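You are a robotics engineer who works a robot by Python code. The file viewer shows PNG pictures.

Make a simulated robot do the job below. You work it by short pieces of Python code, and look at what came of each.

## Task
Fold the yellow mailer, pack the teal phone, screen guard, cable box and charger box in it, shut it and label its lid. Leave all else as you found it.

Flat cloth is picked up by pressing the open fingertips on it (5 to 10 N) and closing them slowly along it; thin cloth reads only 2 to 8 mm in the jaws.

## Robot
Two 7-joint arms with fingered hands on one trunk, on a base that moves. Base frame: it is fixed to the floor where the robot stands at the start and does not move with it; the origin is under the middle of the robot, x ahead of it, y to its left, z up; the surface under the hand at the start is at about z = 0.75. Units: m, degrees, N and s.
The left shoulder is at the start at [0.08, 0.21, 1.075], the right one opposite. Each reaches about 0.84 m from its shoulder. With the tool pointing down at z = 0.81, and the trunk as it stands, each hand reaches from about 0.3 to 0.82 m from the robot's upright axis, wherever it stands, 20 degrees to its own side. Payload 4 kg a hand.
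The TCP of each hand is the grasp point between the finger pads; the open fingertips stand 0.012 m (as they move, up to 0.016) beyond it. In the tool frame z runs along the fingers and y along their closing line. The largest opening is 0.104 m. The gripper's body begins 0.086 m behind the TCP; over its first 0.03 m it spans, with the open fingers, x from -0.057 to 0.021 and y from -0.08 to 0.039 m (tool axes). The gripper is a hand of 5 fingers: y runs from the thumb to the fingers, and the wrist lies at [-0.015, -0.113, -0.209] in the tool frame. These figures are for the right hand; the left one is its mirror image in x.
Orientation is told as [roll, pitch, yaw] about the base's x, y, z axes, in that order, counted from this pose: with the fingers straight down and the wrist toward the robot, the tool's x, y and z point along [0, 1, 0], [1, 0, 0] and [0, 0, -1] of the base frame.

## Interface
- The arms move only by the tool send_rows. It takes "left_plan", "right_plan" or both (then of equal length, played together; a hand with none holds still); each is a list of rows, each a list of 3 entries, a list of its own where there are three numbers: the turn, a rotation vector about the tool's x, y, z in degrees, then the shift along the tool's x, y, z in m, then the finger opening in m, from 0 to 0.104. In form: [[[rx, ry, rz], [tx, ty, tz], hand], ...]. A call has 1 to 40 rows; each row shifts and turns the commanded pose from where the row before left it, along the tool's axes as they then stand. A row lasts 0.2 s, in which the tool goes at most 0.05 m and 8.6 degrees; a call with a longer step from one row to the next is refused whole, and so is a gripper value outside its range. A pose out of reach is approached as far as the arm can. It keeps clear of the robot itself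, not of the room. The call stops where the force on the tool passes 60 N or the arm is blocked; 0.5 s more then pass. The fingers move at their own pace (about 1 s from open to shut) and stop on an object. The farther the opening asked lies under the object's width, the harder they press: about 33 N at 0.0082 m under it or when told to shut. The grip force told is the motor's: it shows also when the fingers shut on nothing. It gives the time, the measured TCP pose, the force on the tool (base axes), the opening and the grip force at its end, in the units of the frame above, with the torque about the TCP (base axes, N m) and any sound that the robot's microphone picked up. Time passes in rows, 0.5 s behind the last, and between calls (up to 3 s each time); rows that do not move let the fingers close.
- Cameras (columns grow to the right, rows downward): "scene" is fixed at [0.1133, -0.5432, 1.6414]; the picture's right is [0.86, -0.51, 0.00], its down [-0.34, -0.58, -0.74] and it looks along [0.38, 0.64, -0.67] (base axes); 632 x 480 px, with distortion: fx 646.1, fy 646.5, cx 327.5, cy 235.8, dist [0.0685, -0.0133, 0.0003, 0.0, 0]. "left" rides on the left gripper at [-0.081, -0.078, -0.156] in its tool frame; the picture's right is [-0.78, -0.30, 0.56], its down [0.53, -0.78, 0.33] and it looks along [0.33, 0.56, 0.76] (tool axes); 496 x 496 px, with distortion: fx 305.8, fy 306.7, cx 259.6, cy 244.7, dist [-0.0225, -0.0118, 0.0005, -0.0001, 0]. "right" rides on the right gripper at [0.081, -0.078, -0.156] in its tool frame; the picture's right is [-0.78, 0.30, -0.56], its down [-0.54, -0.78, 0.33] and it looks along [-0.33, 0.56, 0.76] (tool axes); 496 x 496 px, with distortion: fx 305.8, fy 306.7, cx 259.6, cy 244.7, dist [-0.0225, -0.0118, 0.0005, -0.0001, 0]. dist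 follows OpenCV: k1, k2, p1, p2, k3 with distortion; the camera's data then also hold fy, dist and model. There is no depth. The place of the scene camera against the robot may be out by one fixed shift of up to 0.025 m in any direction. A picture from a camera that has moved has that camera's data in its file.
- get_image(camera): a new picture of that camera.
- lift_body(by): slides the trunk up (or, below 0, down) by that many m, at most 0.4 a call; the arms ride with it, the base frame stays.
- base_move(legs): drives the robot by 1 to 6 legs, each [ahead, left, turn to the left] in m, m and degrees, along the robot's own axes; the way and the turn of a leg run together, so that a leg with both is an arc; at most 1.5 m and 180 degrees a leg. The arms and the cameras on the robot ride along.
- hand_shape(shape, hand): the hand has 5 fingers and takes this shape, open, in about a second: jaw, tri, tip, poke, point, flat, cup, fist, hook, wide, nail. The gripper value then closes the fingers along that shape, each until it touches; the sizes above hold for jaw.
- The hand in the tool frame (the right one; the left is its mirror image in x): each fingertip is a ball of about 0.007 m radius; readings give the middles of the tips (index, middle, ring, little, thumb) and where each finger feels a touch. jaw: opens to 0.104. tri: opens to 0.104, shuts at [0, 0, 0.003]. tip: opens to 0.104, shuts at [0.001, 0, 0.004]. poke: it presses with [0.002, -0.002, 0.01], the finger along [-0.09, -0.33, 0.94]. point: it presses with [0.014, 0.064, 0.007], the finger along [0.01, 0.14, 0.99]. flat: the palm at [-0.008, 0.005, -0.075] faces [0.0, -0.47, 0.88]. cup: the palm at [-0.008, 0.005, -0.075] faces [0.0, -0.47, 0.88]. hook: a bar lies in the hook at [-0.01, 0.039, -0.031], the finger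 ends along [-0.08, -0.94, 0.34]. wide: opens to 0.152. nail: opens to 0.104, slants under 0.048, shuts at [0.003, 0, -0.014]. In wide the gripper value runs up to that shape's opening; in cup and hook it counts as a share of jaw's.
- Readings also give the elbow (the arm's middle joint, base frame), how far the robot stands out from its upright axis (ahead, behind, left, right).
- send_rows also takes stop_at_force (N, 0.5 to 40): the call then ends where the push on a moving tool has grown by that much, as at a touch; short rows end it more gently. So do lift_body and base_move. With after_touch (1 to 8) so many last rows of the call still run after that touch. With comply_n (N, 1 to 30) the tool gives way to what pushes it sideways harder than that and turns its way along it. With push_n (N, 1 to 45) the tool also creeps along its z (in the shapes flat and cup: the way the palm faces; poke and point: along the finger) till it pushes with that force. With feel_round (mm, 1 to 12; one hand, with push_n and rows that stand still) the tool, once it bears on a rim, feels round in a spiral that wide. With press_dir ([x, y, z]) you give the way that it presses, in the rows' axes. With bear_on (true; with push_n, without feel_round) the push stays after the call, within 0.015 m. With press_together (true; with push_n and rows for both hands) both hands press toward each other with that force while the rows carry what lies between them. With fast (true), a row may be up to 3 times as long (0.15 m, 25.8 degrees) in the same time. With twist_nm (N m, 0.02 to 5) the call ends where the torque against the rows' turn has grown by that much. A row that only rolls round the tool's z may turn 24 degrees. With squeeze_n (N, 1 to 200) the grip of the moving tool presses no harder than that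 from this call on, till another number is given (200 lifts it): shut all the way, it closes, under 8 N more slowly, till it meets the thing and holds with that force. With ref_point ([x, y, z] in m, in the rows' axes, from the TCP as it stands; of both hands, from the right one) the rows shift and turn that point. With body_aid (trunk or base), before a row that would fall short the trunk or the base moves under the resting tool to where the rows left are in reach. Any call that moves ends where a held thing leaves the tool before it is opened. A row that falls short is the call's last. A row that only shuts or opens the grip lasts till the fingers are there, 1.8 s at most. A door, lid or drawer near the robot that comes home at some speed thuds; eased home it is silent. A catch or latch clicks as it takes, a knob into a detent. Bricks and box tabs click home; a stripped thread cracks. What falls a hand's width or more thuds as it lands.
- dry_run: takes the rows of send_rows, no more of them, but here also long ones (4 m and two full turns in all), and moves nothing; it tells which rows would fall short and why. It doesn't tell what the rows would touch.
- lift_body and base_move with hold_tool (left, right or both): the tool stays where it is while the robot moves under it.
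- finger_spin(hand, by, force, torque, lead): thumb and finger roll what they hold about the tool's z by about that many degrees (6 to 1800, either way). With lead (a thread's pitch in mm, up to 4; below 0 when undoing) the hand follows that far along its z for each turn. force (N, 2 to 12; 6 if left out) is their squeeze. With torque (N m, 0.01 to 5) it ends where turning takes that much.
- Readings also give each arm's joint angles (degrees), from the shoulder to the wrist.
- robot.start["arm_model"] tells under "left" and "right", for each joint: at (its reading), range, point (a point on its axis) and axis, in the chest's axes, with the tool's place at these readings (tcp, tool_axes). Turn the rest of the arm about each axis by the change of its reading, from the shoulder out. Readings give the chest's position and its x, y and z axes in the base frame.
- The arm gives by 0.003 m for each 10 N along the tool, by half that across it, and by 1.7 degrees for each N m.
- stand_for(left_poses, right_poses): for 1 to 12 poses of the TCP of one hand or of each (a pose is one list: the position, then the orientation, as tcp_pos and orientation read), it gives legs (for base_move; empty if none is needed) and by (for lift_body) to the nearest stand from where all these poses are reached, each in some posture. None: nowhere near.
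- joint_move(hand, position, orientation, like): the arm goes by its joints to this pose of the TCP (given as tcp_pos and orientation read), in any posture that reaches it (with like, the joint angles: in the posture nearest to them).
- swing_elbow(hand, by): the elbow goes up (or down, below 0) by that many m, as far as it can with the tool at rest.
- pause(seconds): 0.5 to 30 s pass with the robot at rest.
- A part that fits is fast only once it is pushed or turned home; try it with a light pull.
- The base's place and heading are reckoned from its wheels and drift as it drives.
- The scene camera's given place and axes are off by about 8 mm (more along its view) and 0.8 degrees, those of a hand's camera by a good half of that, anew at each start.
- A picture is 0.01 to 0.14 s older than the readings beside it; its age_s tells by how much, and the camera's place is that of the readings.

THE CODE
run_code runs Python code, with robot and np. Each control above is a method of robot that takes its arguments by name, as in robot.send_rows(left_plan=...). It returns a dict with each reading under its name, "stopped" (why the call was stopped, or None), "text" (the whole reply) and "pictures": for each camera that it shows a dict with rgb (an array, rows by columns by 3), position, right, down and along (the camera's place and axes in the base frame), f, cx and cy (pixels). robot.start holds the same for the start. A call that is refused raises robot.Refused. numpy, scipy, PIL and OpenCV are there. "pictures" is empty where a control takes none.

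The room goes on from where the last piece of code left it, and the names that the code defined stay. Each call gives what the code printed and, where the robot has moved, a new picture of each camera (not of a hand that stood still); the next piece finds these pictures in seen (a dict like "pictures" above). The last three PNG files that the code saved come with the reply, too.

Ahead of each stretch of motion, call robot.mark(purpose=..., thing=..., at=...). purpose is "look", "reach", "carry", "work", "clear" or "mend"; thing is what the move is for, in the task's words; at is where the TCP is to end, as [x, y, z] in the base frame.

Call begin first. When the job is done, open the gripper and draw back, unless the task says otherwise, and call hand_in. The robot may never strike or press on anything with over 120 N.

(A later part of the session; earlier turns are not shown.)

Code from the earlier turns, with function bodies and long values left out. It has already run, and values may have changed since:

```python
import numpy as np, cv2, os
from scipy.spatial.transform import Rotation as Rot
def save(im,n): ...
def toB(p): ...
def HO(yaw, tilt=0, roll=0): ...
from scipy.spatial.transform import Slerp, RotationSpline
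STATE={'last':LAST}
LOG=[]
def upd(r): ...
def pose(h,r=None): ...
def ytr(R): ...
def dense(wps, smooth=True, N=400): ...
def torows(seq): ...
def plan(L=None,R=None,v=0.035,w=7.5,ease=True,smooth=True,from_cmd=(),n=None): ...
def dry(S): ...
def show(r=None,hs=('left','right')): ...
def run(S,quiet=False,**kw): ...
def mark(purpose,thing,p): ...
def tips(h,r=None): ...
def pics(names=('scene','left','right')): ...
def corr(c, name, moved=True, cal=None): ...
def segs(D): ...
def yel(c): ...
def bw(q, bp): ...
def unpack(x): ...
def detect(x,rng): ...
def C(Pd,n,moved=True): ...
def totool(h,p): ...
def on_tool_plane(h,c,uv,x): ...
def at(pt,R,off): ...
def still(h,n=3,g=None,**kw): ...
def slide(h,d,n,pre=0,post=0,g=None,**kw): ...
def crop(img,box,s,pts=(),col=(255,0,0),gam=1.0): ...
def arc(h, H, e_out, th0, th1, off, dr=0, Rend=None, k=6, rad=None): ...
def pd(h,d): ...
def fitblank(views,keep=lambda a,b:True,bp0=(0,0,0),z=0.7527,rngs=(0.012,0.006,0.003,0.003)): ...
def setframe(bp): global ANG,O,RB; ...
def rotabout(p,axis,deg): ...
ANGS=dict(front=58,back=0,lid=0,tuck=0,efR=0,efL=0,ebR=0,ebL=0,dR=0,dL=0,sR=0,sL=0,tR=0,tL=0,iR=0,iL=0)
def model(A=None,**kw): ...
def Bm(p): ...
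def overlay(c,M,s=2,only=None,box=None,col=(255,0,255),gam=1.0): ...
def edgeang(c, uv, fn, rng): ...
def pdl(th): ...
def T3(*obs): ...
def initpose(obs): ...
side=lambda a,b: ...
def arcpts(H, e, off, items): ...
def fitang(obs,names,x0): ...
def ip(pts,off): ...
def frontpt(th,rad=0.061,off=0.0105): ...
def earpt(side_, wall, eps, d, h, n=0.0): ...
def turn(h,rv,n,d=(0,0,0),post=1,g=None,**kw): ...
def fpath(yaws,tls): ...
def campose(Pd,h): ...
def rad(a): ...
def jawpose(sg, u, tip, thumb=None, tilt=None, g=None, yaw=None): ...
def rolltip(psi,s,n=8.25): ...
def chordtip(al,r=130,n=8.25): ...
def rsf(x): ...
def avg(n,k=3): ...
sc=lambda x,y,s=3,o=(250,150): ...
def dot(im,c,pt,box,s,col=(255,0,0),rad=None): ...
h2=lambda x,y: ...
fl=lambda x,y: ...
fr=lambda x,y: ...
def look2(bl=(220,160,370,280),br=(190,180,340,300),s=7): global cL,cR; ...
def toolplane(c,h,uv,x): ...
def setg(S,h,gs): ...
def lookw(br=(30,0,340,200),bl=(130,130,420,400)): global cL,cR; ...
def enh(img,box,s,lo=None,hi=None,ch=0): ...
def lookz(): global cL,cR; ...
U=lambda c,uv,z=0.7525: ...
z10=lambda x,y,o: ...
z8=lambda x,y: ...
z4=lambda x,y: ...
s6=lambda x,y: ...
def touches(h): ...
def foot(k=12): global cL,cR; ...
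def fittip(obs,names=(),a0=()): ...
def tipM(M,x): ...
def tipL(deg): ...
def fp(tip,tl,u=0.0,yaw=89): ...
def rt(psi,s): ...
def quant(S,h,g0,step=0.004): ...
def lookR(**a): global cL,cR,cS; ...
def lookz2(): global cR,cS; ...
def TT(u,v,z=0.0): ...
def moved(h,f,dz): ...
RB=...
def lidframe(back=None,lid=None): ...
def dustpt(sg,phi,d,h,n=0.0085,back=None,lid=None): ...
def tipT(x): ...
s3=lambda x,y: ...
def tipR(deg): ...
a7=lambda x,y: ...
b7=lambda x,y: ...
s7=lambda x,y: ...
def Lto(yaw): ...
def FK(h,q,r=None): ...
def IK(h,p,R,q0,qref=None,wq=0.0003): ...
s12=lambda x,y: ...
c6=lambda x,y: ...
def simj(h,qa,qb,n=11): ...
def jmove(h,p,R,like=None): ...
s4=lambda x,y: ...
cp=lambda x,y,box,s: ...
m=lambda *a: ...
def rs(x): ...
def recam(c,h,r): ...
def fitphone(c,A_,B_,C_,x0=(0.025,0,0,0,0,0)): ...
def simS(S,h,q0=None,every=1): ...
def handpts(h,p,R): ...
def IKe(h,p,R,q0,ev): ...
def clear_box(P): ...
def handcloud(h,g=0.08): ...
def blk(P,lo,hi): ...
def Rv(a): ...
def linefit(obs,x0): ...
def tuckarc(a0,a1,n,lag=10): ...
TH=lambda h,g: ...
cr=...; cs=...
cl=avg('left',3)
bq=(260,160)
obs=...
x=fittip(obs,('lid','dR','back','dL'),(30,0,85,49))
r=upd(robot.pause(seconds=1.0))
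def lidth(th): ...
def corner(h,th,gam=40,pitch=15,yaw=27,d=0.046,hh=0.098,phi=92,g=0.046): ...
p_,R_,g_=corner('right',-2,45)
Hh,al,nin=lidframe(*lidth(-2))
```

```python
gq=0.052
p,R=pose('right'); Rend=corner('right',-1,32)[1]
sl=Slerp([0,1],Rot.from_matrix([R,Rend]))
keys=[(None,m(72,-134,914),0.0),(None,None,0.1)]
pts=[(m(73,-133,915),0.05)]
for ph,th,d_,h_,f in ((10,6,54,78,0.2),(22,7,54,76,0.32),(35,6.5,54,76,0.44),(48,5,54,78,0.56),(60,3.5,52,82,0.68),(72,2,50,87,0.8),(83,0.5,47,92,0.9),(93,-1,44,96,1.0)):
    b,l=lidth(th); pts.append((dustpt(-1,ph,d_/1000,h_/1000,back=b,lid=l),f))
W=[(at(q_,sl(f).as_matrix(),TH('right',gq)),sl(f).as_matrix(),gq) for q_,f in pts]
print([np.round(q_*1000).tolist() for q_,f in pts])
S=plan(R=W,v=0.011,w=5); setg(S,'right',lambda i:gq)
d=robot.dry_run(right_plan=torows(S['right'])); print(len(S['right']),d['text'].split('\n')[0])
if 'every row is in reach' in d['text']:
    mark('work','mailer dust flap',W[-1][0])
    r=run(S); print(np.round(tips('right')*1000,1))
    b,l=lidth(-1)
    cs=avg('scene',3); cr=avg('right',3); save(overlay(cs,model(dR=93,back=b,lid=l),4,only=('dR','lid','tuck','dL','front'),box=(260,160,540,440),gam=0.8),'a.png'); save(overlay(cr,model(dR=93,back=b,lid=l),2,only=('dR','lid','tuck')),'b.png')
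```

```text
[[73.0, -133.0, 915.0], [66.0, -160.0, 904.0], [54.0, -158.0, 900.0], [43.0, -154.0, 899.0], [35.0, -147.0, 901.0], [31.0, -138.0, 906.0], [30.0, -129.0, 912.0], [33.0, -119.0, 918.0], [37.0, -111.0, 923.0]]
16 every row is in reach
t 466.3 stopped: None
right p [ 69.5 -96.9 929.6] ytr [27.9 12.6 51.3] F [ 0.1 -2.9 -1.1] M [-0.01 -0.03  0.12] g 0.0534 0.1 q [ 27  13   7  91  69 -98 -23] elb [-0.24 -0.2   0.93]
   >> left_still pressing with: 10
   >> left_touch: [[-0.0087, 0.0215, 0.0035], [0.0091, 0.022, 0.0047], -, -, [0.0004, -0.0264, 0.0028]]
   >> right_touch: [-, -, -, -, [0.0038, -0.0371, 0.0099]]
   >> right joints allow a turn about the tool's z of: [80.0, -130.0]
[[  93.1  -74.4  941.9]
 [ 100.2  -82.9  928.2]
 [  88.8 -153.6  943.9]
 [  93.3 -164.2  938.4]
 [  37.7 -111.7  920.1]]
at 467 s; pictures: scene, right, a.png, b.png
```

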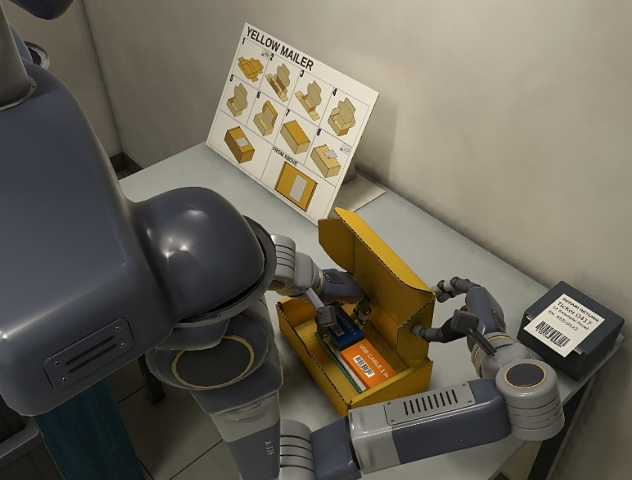

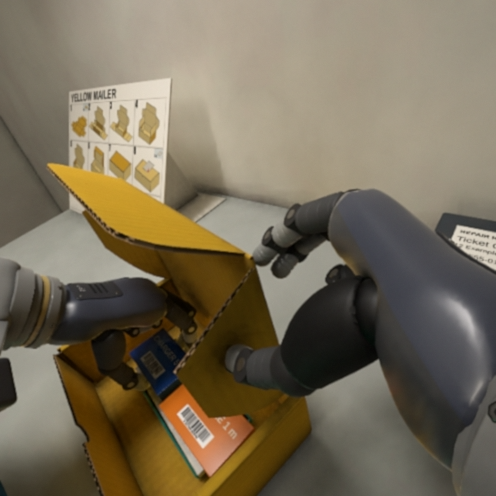

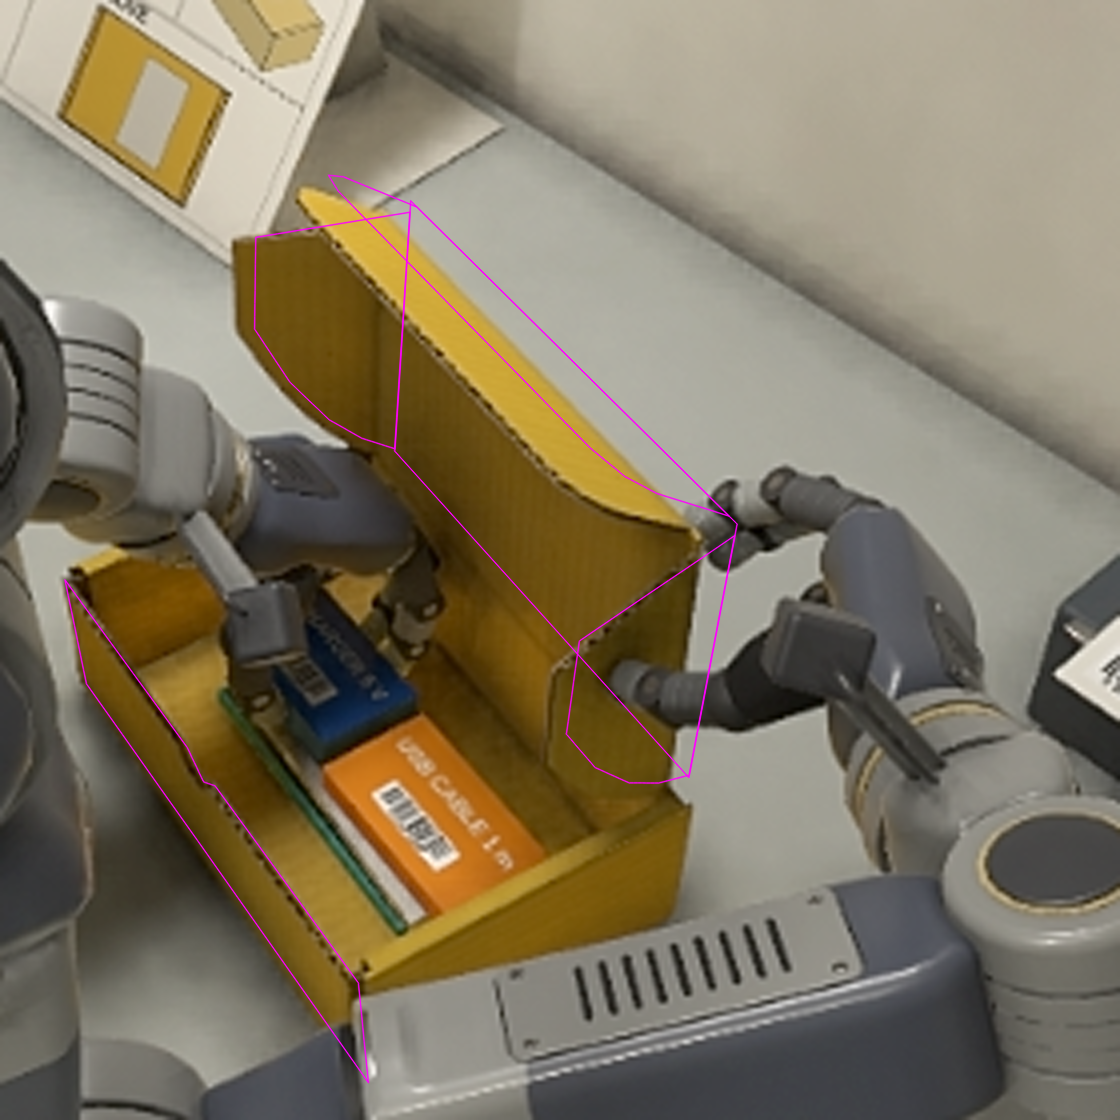

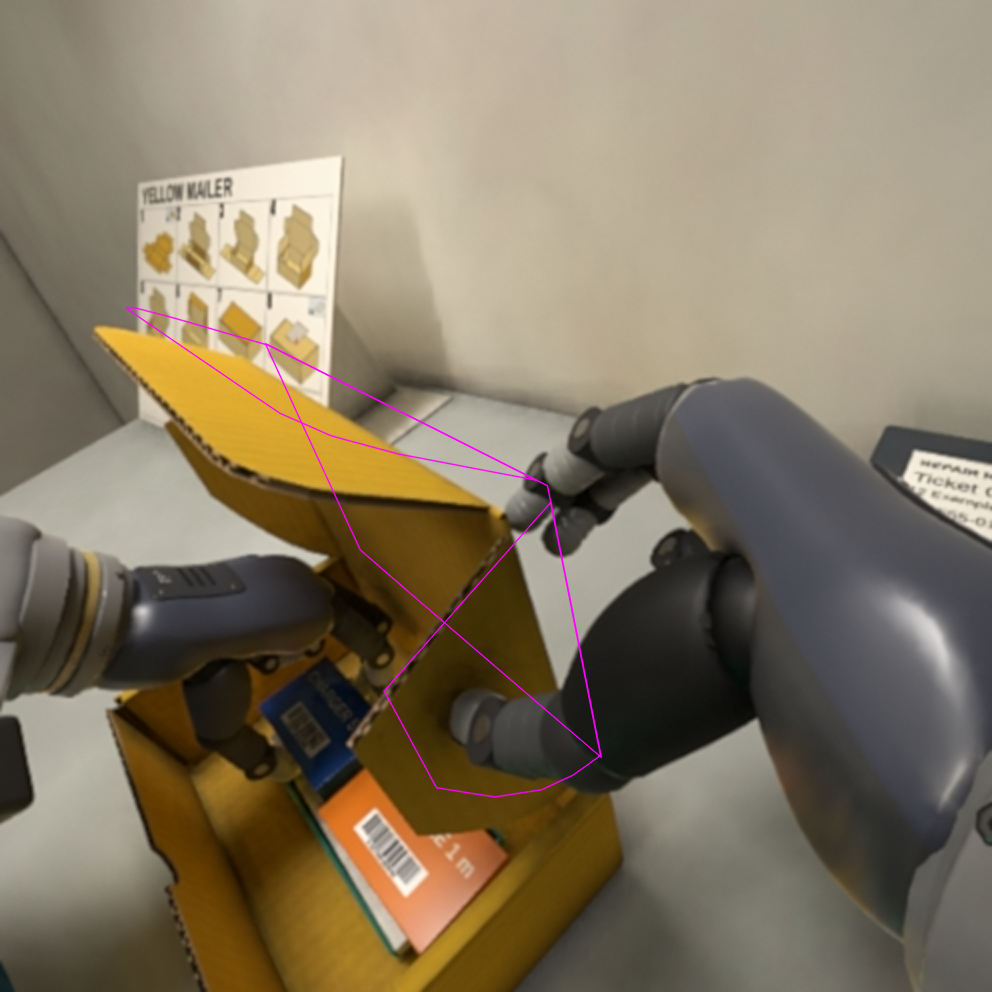

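```python
obs=[(cs,'front',2,cp(67,583,bq,4)),(cs,'base',1,cp(672,915,bq,4)),(cs,'lid',3,cp(702,536,bq,4)),(cs,'dR',5,cp(554,663,bq,4)),(cs,'dL',5,cp(234,242,bq,4)),(cs,'dL',4,cp(238,328,bq,4)),
     (cr,'lid',3,h2(506,512)),(cr,'dR',5,h2(351,742)),(cr,'dR',4,h2(420,834)),(cr,'front',2,h2(108,713)),(cr,'base',1,h2(622,859)),(cr,'dL',5,h2(165,423))]
x=fittip(obs,('lid','dR','back','dL','front'),(5,90,87,45,85))
a=dict(zip(('lid','dR','back','dL','front'),x[4:]))
save(crop(cr['rgb'],(40,230,340,496),4,gam=0.6),'a.png')
```

```text
shift [-2.   0.2] yaw,tip [0.02 0.11] {'lid': np.float64(0.6), 'dR': np.float64(87.5), 'back': np.float64(90.9), 'dL': np.float64(42.5), 'front': np.float64(85.6)} [-1.4 -0.7  0.6  0.8  0.2  0.3  0.6  1.8 -0.8 -0.8 -0.8  0.1 -0.4 -0.4
  0.8  0.8 -0.8 -1.9 -1.  -2.1  2.4  1.8 -1.4 -1.3]
at 467 s; pictures: a.png
```

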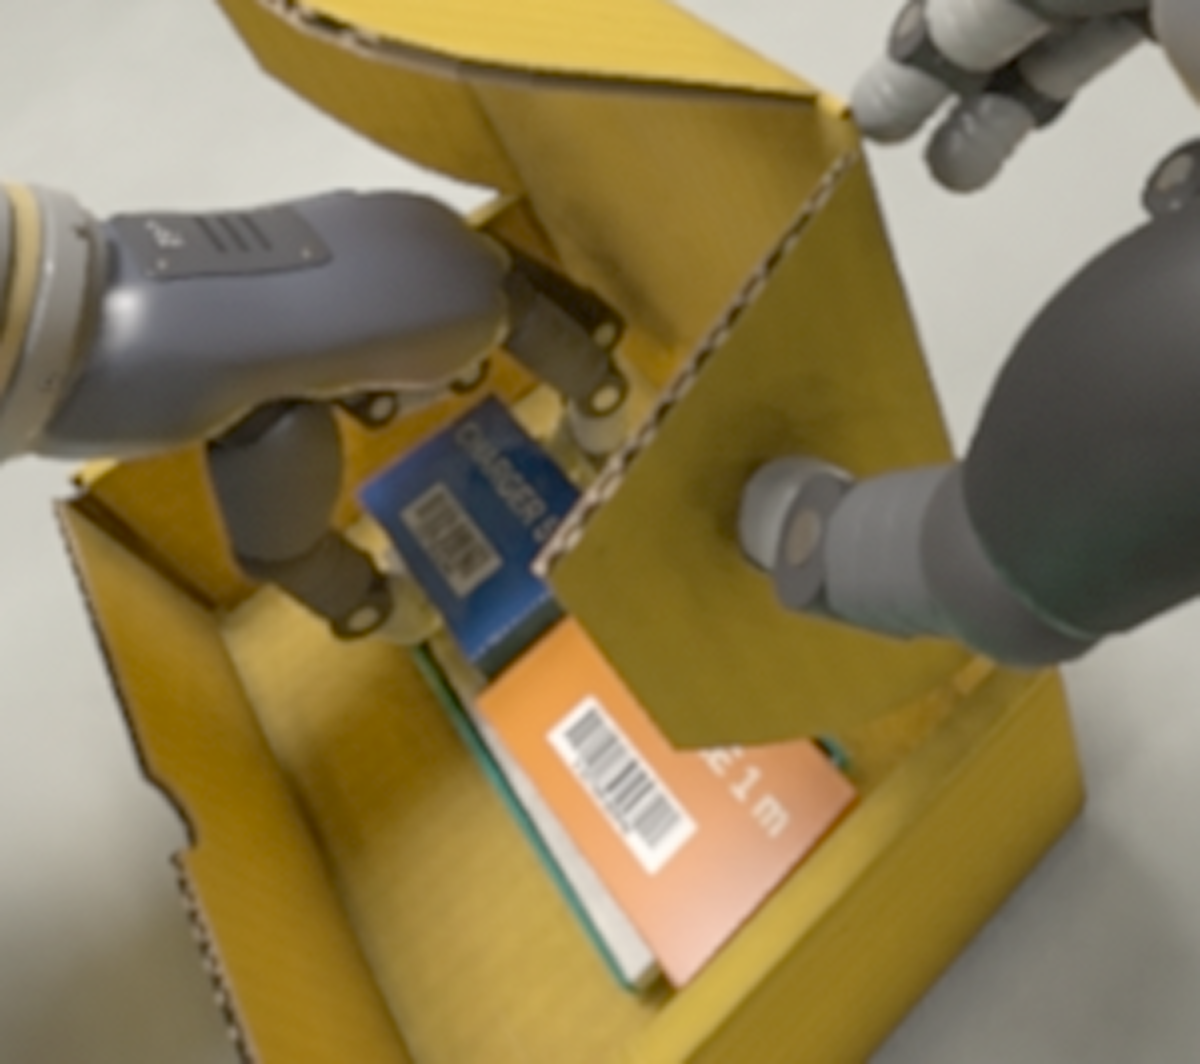

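```python
setframe(np.r_[RB[:2,:2]@x[:2],np.radians(x[2])])
def corner(h,th,back=90,gam=32,pitch=15,yaw=27,d=0.044,hh=0.096,phi=93,g=0.052):
    sg=1 if h=='left' else -1
    R=Rv(th+pitch)@HO(-sg*yaw,0,-sg*(90-gam))
    return at(dustpt(sg,phi,d,hh,back=back,lid=90+th-back),R,TH(h,g)),R,g
pl,Rl=pose('left')
SR=plan(R=[corner('right',0,89,phi=75),corner('right',-1,88,phi=52)],n=3,ease=False)
S={'right':SR['right'],'left':[(pl,Rl,0.0),(pl,Rl,0.0),(pl,Rl,0.0),(pl+m(0,0,3),Rl,0.0)]}
mark('clear','charger box',pl+m(0,0,60))
r=run(S)
r=still('left',1,g=0.062)
pc,Rc,_=corner('left',-1,88,phi=30)
S=plan(L=[(m(6,45,822),HO(2)),(m(-38,72,868),HO(-3,2,-6)),(m(-50,170,895),HO(-12,6,-22)),(m(0,228,930),HO(-20,9,-38)),(m(72,190,944),HO(-26,11,-50)),(pc,Rc)],v=0.035,w=7.5)
setg(S,'left',lambda i:0.062 if i<6 else 0.052)
M_=model(back=88,lid=1,dL=43)
def surf(poly,n=12):
    c=poly.mean(0); return np.array([c+(poly[i]+(poly[(i+1)%len(poly)]-poly[i])*a-c)*b for i in range(len(poly)) for a in np.linspace(0,1,n) for b in (0.3,0.55,0.8,1)])
OB={k:surf(M_[k]) for k in ('dL','tuck','lid')}
for p_,R_,g_ in S['left']:
    P=p_+handcloud('left',g_)@R_.T
    print(np.round(p_*1000),ytr(R_),{k:round(np.linalg.norm(P[:,None]-o[None],axis=2).min()*1000) for k,o in OB.items()},'wall',round(blk(P,(-80,108,750),(80,119,826))),'maxu',np.round(P[P[:,0].argmax()]*1000))
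simS(S,'left',every=4); d=dry(S)
```

```text
frame [0.48946859 0.01732258] 1.0420531115689664
t 468.3 stopped: None
right p [  77.5 -124.7  932. ] ytr [27.6 12.4 51.8] F [-0.2  0.6  0.1] M [-0.02 -0.03  0.03] g 0.0512 0.0 q [  30   17    9   87   69 -102  -25] elb [-0.22 -0.2   0.93]
left p [ 10.6  47.4 780.7] ytr [2.5 0.2 0. ] F [0.3 0.3 5. ] M [ 0.03 -0.02 -0.11] g 0.0426 12.4 q [-28   6 -18  93 -21 -69  40] elb [-0.34  0.23  0.93]
   >> left_touch: [[-0.008, 0.0233, 0.0046], [0.0084, 0.0217, 0.0047], -, -, [-0.0011, -0.0255, 0.0031]]
   >> left joints allow a turn about the tool's z of: [210.0, -150.0]
   >> right joints allow a turn about the tool's z of: [80.0, -90.0]
t 470.2 stopped: None
left p [ 10.5  47.7 780.6] ytr [2.5 0.1 0. ] F [ 0.3 -0.2  0.1] M [-0.02 -0.01  0.03] g 0.0615 0.1 q [-28   6 -18  93 -22 -69  40] elb [-0.35  0.23  0.93]
   >> left_mean force: [-0.45, 0.12, 0.12]
   >> left_touch: [-, [0.0076, 0.0661, -0.0379], -, -, -]
   >> right_mean force: [0.19, 0.09, -0.12]
   >> left joints allow a turn about the tool's z of: [210.0, -150.0]
[ 11.  48. 781.] [2.5 0.1 0. ] {'dL': 22, 'tuck': 100, 'lid': 24} wall 7 maxu [ 56.  35. 811.]
[ 10.  46. 797.] [2.3 0.1 0. ] {'dL': 24, 'tuck': 91, 'lid': 22} wall 10 maxu [ 55.  33. 827.]
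[  3.  46. 829.] [ 1.4  0.2 -0.7] {'dL': 29, 'tuck': 67, 'lid': 29} wall 35 maxu [ 49.  32. 859.]
[-18.  55. 851.] [-0.7  1.  -3.3] {'dL': 35, 'tuck': 64, 'lid': 52} wall 54 maxu [ 27.  46. 849.]
[-38.  73. 869.] [-3.1  2.  -6.2] {'dL': 38, 'tuck': 64, 'lid': 72} wall 49 maxu [  7.  89. 898.]
[-45. 102. 879.] [ -6.3   3.1 -11.7] {'dL': 42, 'tuck': 60, 'lid': 79} wall 47 maxu [  1. 118. 908.]
[-48. 134. 886.] [ -8.8   4.2 -16.2] {'dL': 42, 'tuck': 69, 'lid': 89} wall 56 maxu [ -3. 206. 955.]
[-50. 165. 893.] [-11.5   5.7 -21.1] {'dL': 47, 'tuck': 93, 'lid': 101} wall 77 maxu [ -1. 241. 957.]
[-43. 193. 906.] [-14.5   6.7 -26.9] {'dL': 48, 'tuck': 115, 'lid': 110} wall 102 maxu [ 11. 272. 961.]
[-24. 216. 919.] [-17.2   7.6 -32.2] {'dL': 51, 'tuck': 122, 'lid': 114} wall 126 maxu [ 35. 296. 966.]
[ -0. 228. 930.] [-20.   9. -38.] {'dL': 55, 'tuck': 120, 'lid': 112} wall 143 maxu [ 65. 309. 968.]
[ 30. 219. 938.] [-22.5   9.7 -42.9] {'dL': 53, 'tuck': 101, 'lid': 94} wall 145 maxu [100. 299. 968.]
[ 58. 203. 943.] [-24.6  10.4 -47. ] {'dL': 59, 'tuck': 82, 'lid': 76} wall 142 maxu [132. 281. 966.]
[ 79. 179. 943.] [-26.4  11.4 -50.4] {'dL': 42, 'tuck': 65, 'lid': 59} wall 129 maxu [157. 255. 962.]
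[ 91. 150. 937.] [-27.3  12.1 -51.2] {'dL': 23, 'tuck': 54, 'lid': 48} wall 109 maxu [170. 224. 954.]
[ 94. 134. 932.] [-27.7  12.4 -51.5] {'dL': 15, 'tuck': 53, 'lid': 46} wall 99 maxu [174. 208. 949.]
0 [ 11.  48. 781.] [2.5 0.1 0. ] [-28   6 -17  93 -21 -69  40] 0.0 step 1
4 [-38.  73. 869.] [-3.1  2.  -6.2] [-25  -3 -13 118 -11 -77  25] 0.0 step 8
8 [-43. 193. 906.] [-14.5   6.7 -26.9] [ -1  -1  17 116  46 -91 -22] 0.0 step 11
12 [ 58. 203. 943.] [-24.6  10.4 -47. ] [   3   29   19   78   58 -104  -27] 0.0 step 9
15 rows; every row is in reach
left fingertips at the last pose, as now bent (base frame): [[0.608, 0.13, 0.941], [0.615, 0.137, 0.929], [0.597, 0.21, 0.943], [0.603, 0.221, 0.938], [0.545, 0.168, 0.919]]
at 470 s; pictures: scene, right, left
```

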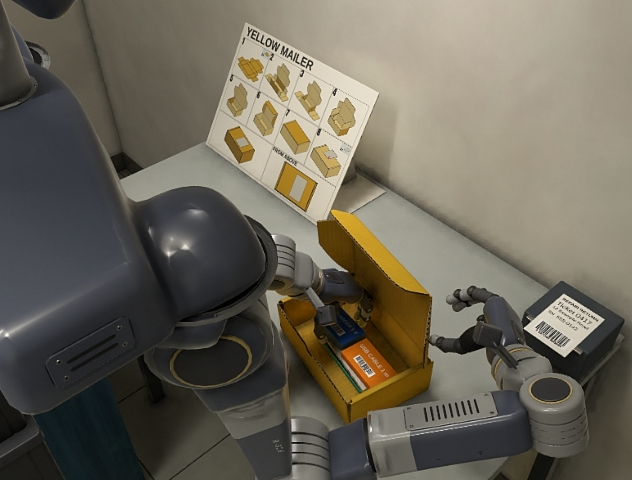

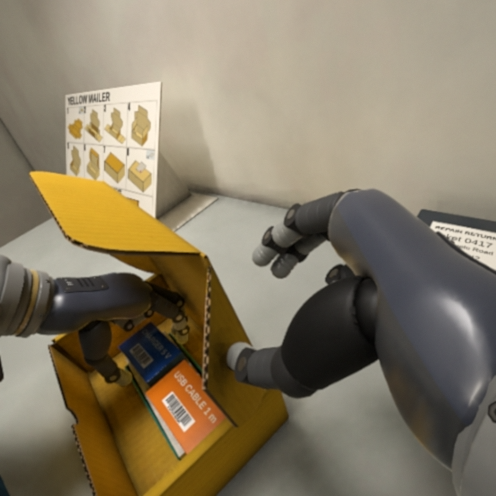

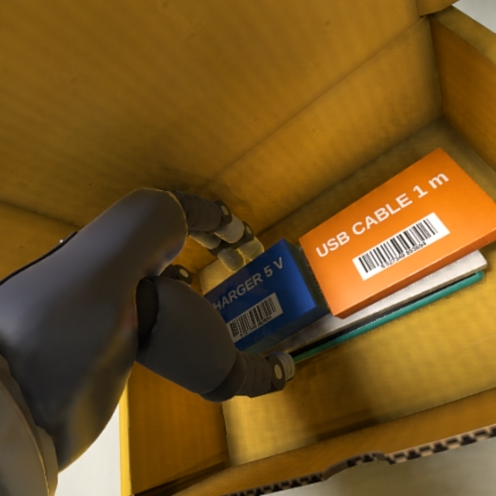

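```python
S=plan(L=[(m(5,46,803),HO(2.3)),(m(-6,46,835),HO(2)),(m(-48,74,870),HO(-3,2,-6)),(m(-62,172,895),HO(-12,6,-22)),(m(-8,234,930),HO(-20,9,-38)),(m(68,192,944),HO(-26,11,-50)),(pc,Rc)],v=0.033,w=7.5)
setg(S,'left',lambda i:0.062 if i<4 else 0.052)
print([np.round(p_*1000).tolist() for p_,R_,g_ in S['left'][:5]])
mark('reach','mailer dust flap',pc)
r=run(S)
cs=avg('scene',3); cr=avg('right',3); cl=avg('left',3)
M_=model(back=89,lid=2,dL=43,dR=62)
save(overlay(cs,M_,4,only=('dR','lid','tuck','dL','front'),box=(260,160,540,440),gam=0.8),'a.png'); save(np.hstack([overlay(cl,M_,2,only=('dL','lid','tuck','front')),overlay(cr,M_,2,only=('dR','lid','tuck','front'))]),'b.png')
```

```text
[[11.0, 48.0, 781.0], [7.0, 46.0, 796.0], [-2.0, 46.0, 826.0], [-21.0, 51.0, 850.0], [-43.0, 67.0, 866.0]]
t 474.5 stopped: None
left p [ 93.9 136.6 929.4] ytr [-27.6  12.2 -51.3] F [0.8 0.8 0.3] M [-0.02  0.04 -0.01] g 0.0511 0.0 q [ -6  32  20  68  59 -96 -29] elb [-0.22  0.23  0.96]
   >> right_touch: [-, -, -, -, [0.0028, -0.0377, 0.0122]]
   >> left joints allow a turn about the tool's z of: [60.0, -90.0]
at 475 s; pictures: scene, left, a.png, b.png
```

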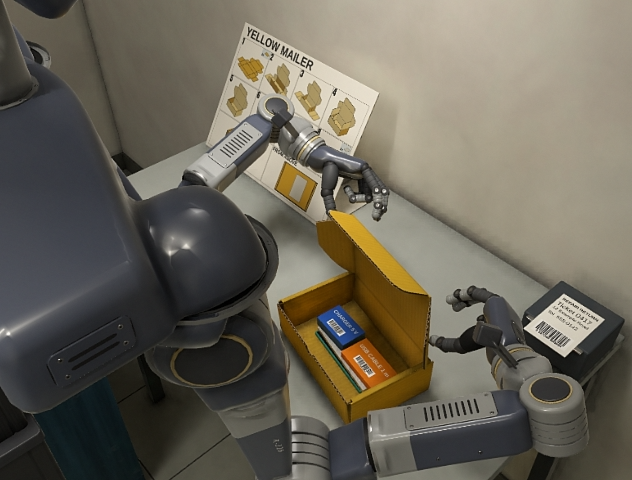

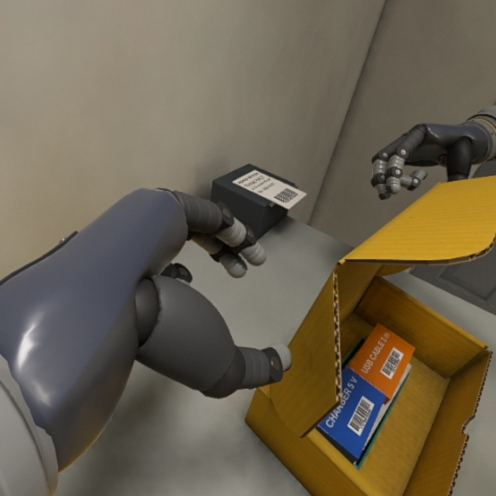

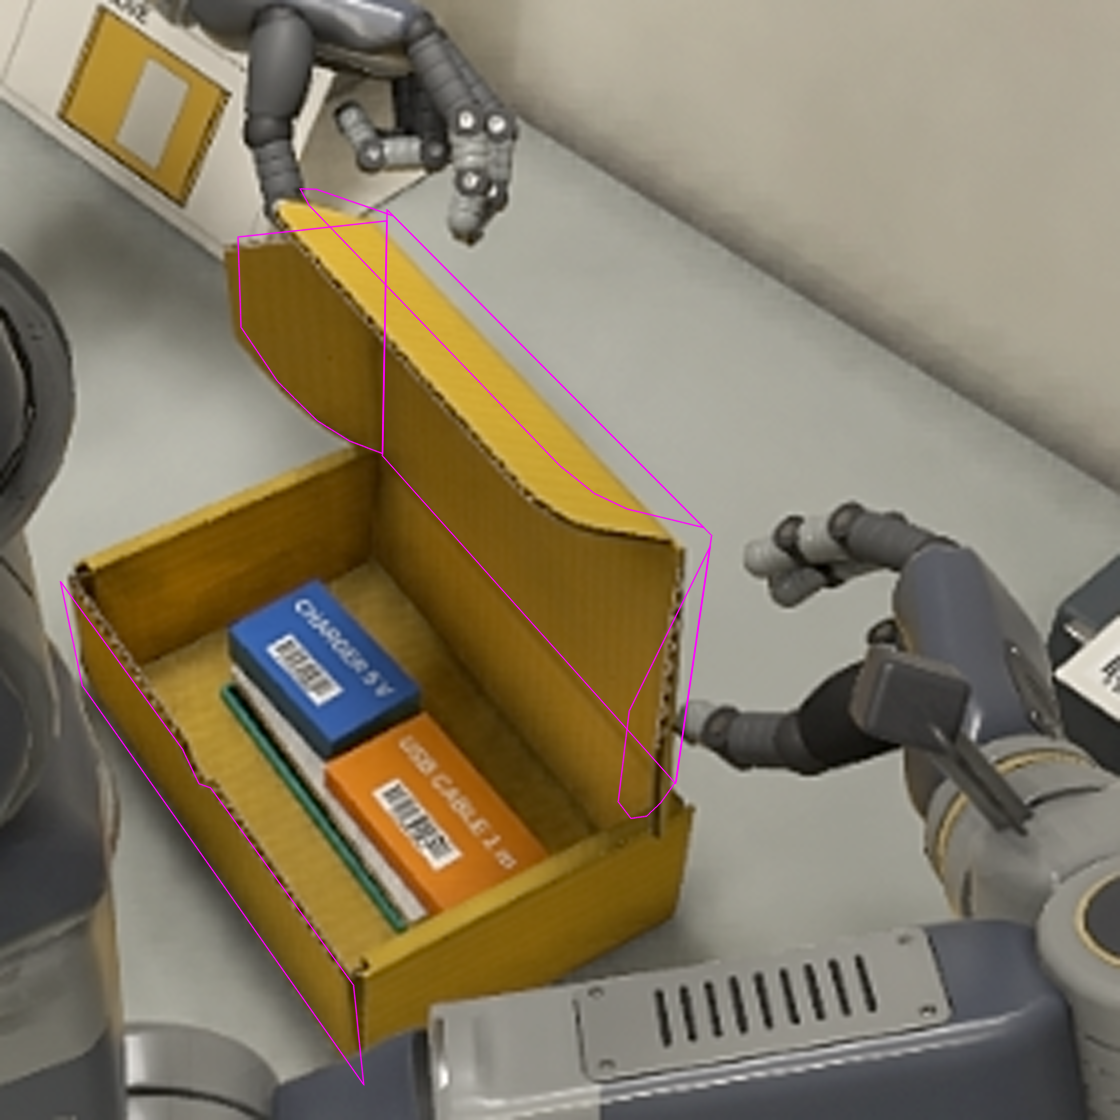

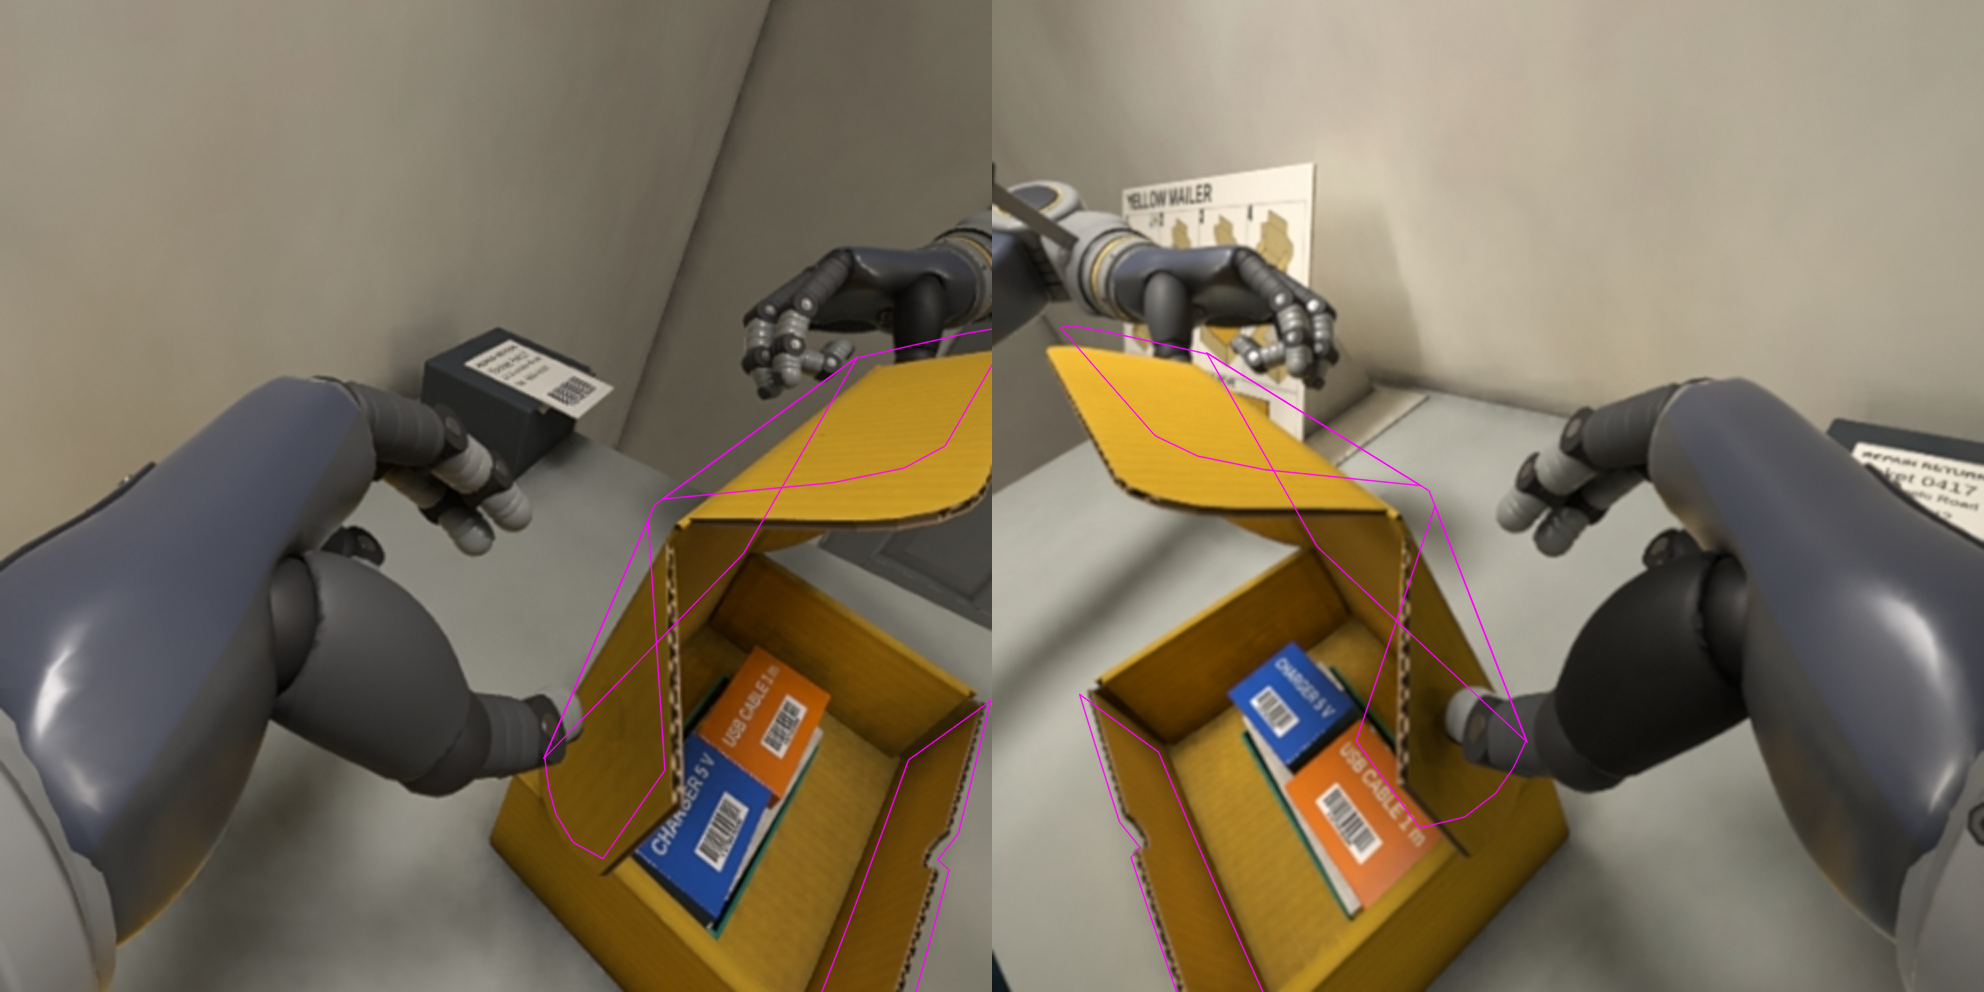

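```python
hr=lambda x_,y_: h2(x_-992,y_)
obs=[(cl,'lid',2,h2(682,523)),(cl,'lid',3,h2(878,366)),(cl,'dL',5,h2(680,803)),(cl,'dL',4,h2(604,873)),(cl,'base',2,h2(490,840)),(cl,'front',6,h2(982,700)),
     (cr,'lid',3,hr(1397,514)),(cr,'lid',2,hr(1188,364)),(cr,'dR',5,hr(1403,783)),(cr,'dR',4,hr(1470,856)),(cr,'base',1,hr(1568,832)),(cr,'front',2,hr(1089,692)),
     (cs,'lid',3,cp(682,547,bq,4)),(cs,'front',2,cp(68,578,bq,4)),(cs,'front',6,cp(355,982,bq,4)),(cs,'base',0,cp(360,1050,bq,4)),(cs,'base',1,cp(672,915,bq,4)),(cs,'dL',5,cp(225,248,bq,4)),(cs,'dR',4,cp(657,833,bq,4))]
print(np.round(model()['base']*1000))
names=('lid','dR','back','dL','front')
x=fittip(obs,names,(5,50,89,45,85))
T3((cl,h2(682,523)),(cr,hr(1188,364)));T3((cl,h2(878,366)),(cr,hr(1397,514)),(cs,cp(682,547,bq,4)));T3((cl,h2(982,700)),(cs,cp(355,982,bq,4)));T3((cr,hr(1089,692)),(cs,cp(68,578,bq,4)));T3((cl,h2(929,858)),(cr,hr(1146,848)),(cs,cp(207,785,bq,4)));
T3((cr,hr(1403,783)),(cs,cp(665,727,bq,4)));T3((cl,h2(680,803)),(cs,cp(225,248,bq,4)));
print(np.round(tips('right')*1000,1),np.round(tips('left')*1000,1))
```

```text
[[ -74. -118.  752.]
 [  74. -118.  752.]
 [  74.  118.  752.]
 [ -74.  118.  752.]]
shift [4.3 1.2] yaw,tip [-0.74 -0.  ] {'lid': np.float64(2.2), 'dR': np.float64(42.2), 'back': np.float64(92.9), 'dL': np.float64(42.6), 'front': np.float64(84.3)} [-0.4  0.7  0.7  0.6 -0.1 -1.2  0.2  0.1 -1.   2.4  1.7 -0.  -1.7  0.1
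  0.2 -1.5 -0.2 -0.5 -0.1 -0.6  2.5 -0.2 -1.3 -3.1  0.   0.5 -0.  -1.2
 -0.2 -1.   2.6  8.2  1.8  0.1 -0.6 -0.3  0.6 -0.4]
[ 63.  104.1 969.7] [[0.9, 1.1], [0.5, -0.6]]
[  61.4 -104.4  970.3] [[-0.1, 0.3], [-0.8, -0.8], [0.4, 0.2]]
[ -78.5 -113.5  823.2] [[0.3, 0.4], [0.3, -0.1]]
[-76.6 116.5 821.9] [[-0.0, -0.8], [-0.1, 0.5]]
[-7.76e+01 -6.00e-01  8.12e+02] [[-0.0, -0.8], [0.7, -0.8], [-0.7, 0.3]]
[  20.  -153.   944.9] [[-3.3, -6.0], [0.8, 2.2]]
[ 23.7 152.7 936.8] [[-0.8, -1.4], [-0.4, 0.1]]
[[ 101.4 -102.1  944.1]
 [ 108.4 -110.5  930.3]
 [  97.2 -181.3  945.5]
 [ 101.6 -191.9  939.9]
 [  47.7 -137.8  923.2]] [[118.3 114.5 940.6]
 [125.4 122.5 927.4]
 [113.4 192.8 942.5]
 [117.3 202.9 937.8]
 [ 63.9 149.7 919.9]]
at 475 s; pictures: none, as the robot has not moved
```

```python
setframe(np.r_[RB[:2,:2]@x[:2],np.radians(x[2])]); ANGS.update(back=92,lid=3,dL=42.5,dR=42.5,front=84.5)
BK=92
W={h:[corner(h,th,BK,phi=ph,d=d_) for th,ph,d_ in ((5.5,48,0.047),(7,62,0.047),(8,78,0.046),(9,90,0.044),(11,95,0.044),(14,95,0.044))] for h in ('left','right')}
S=plan(L=W['left'],R=W['right'],v=0.009,w=4)
setg(S,'left',lambda i:0.052); setg(S,'right',lambda i:0.052)
d=robot.dry_run(**{h+'_plan':torows(s) for h,s in S.items()}); print(len(S['left']),d['text'].split('\n')[0])
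if 'every row is in reach' in d['text']:
    mark('work','mailer dust flaps and lid',W['right'][-1][0])
    r=run(S); print(np.round(tips('right')*1000,1),np.round(tips('left')*1000,1))
    cs=avg('scene',3); cr=avg('right',3); cl=avg('left',3)
    M_=model(back=BK,lid=14+90-BK,dL=95,dR=95)
    save(overlay(cs,M_,4,only=('dR','lid','tuck','dL','front'),box=(260,160,540,440),gam=0.8),'a.png'); save(np.hstack([overlay(cl,M_,2,only=('dL','lid','front'),gam=0.7),overlay(cr,M_,2,only=('dR','lid','front'),gam=0.7)]),'b.png')
```

```text
frame [0.49376085 0.01856738] 0.30589391742873306
11 every row is in reach
t 477.0 stopped: None
left p [ 31.5  95.7 925.8] ytr [-30.3  25.9 -43.8] F [-0.2  2.4  1.3] M [ 0.05  0.04 -0.05] g 0.0528 0.0 q [-12  15  21  86  69 -88 -39] elb [-0.31  0.21  0.93]
right p [ 33.1 -97.2 925.8] ytr [30.  25.3 43.6] F [ 0.6 -1.5  0.7] M [-0.04  0.02  0.07] g 0.052 0.1 q [ 28   2   9 100  75 -94 -39] elb [-0.29 -0.19  0.93]
   >> left_touch: [-, -, -, -, [-0.0034, -0.0309, 0.0078]]
   >> right_touch: [-, -, -, -, [0.0025, -0.0323, 0.0092]]
   >> left joints allow a turn about the tool's z of: [130.0, -110.0]
   >> right joints allow a turn about the tool's z of: [100.0, -150.0]
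[[  53.1  -74.8  943.6]
 [  63.3  -83.4  932.2]
 [  47.8 -153.9  944.7]
 [  53.5 -164.6  940.6]
 [   6.3 -110.4  909.8]] [[ 51.9  73.6 943.3]
 [ 62.2  81.5 932.3]
 [ 46.9 151.9 943.2]
 [ 52.  162.  939.7]
 [  4.  109.3 908.4]]
at 477 s; pictures: scene, right, left, a.png, b.png
```

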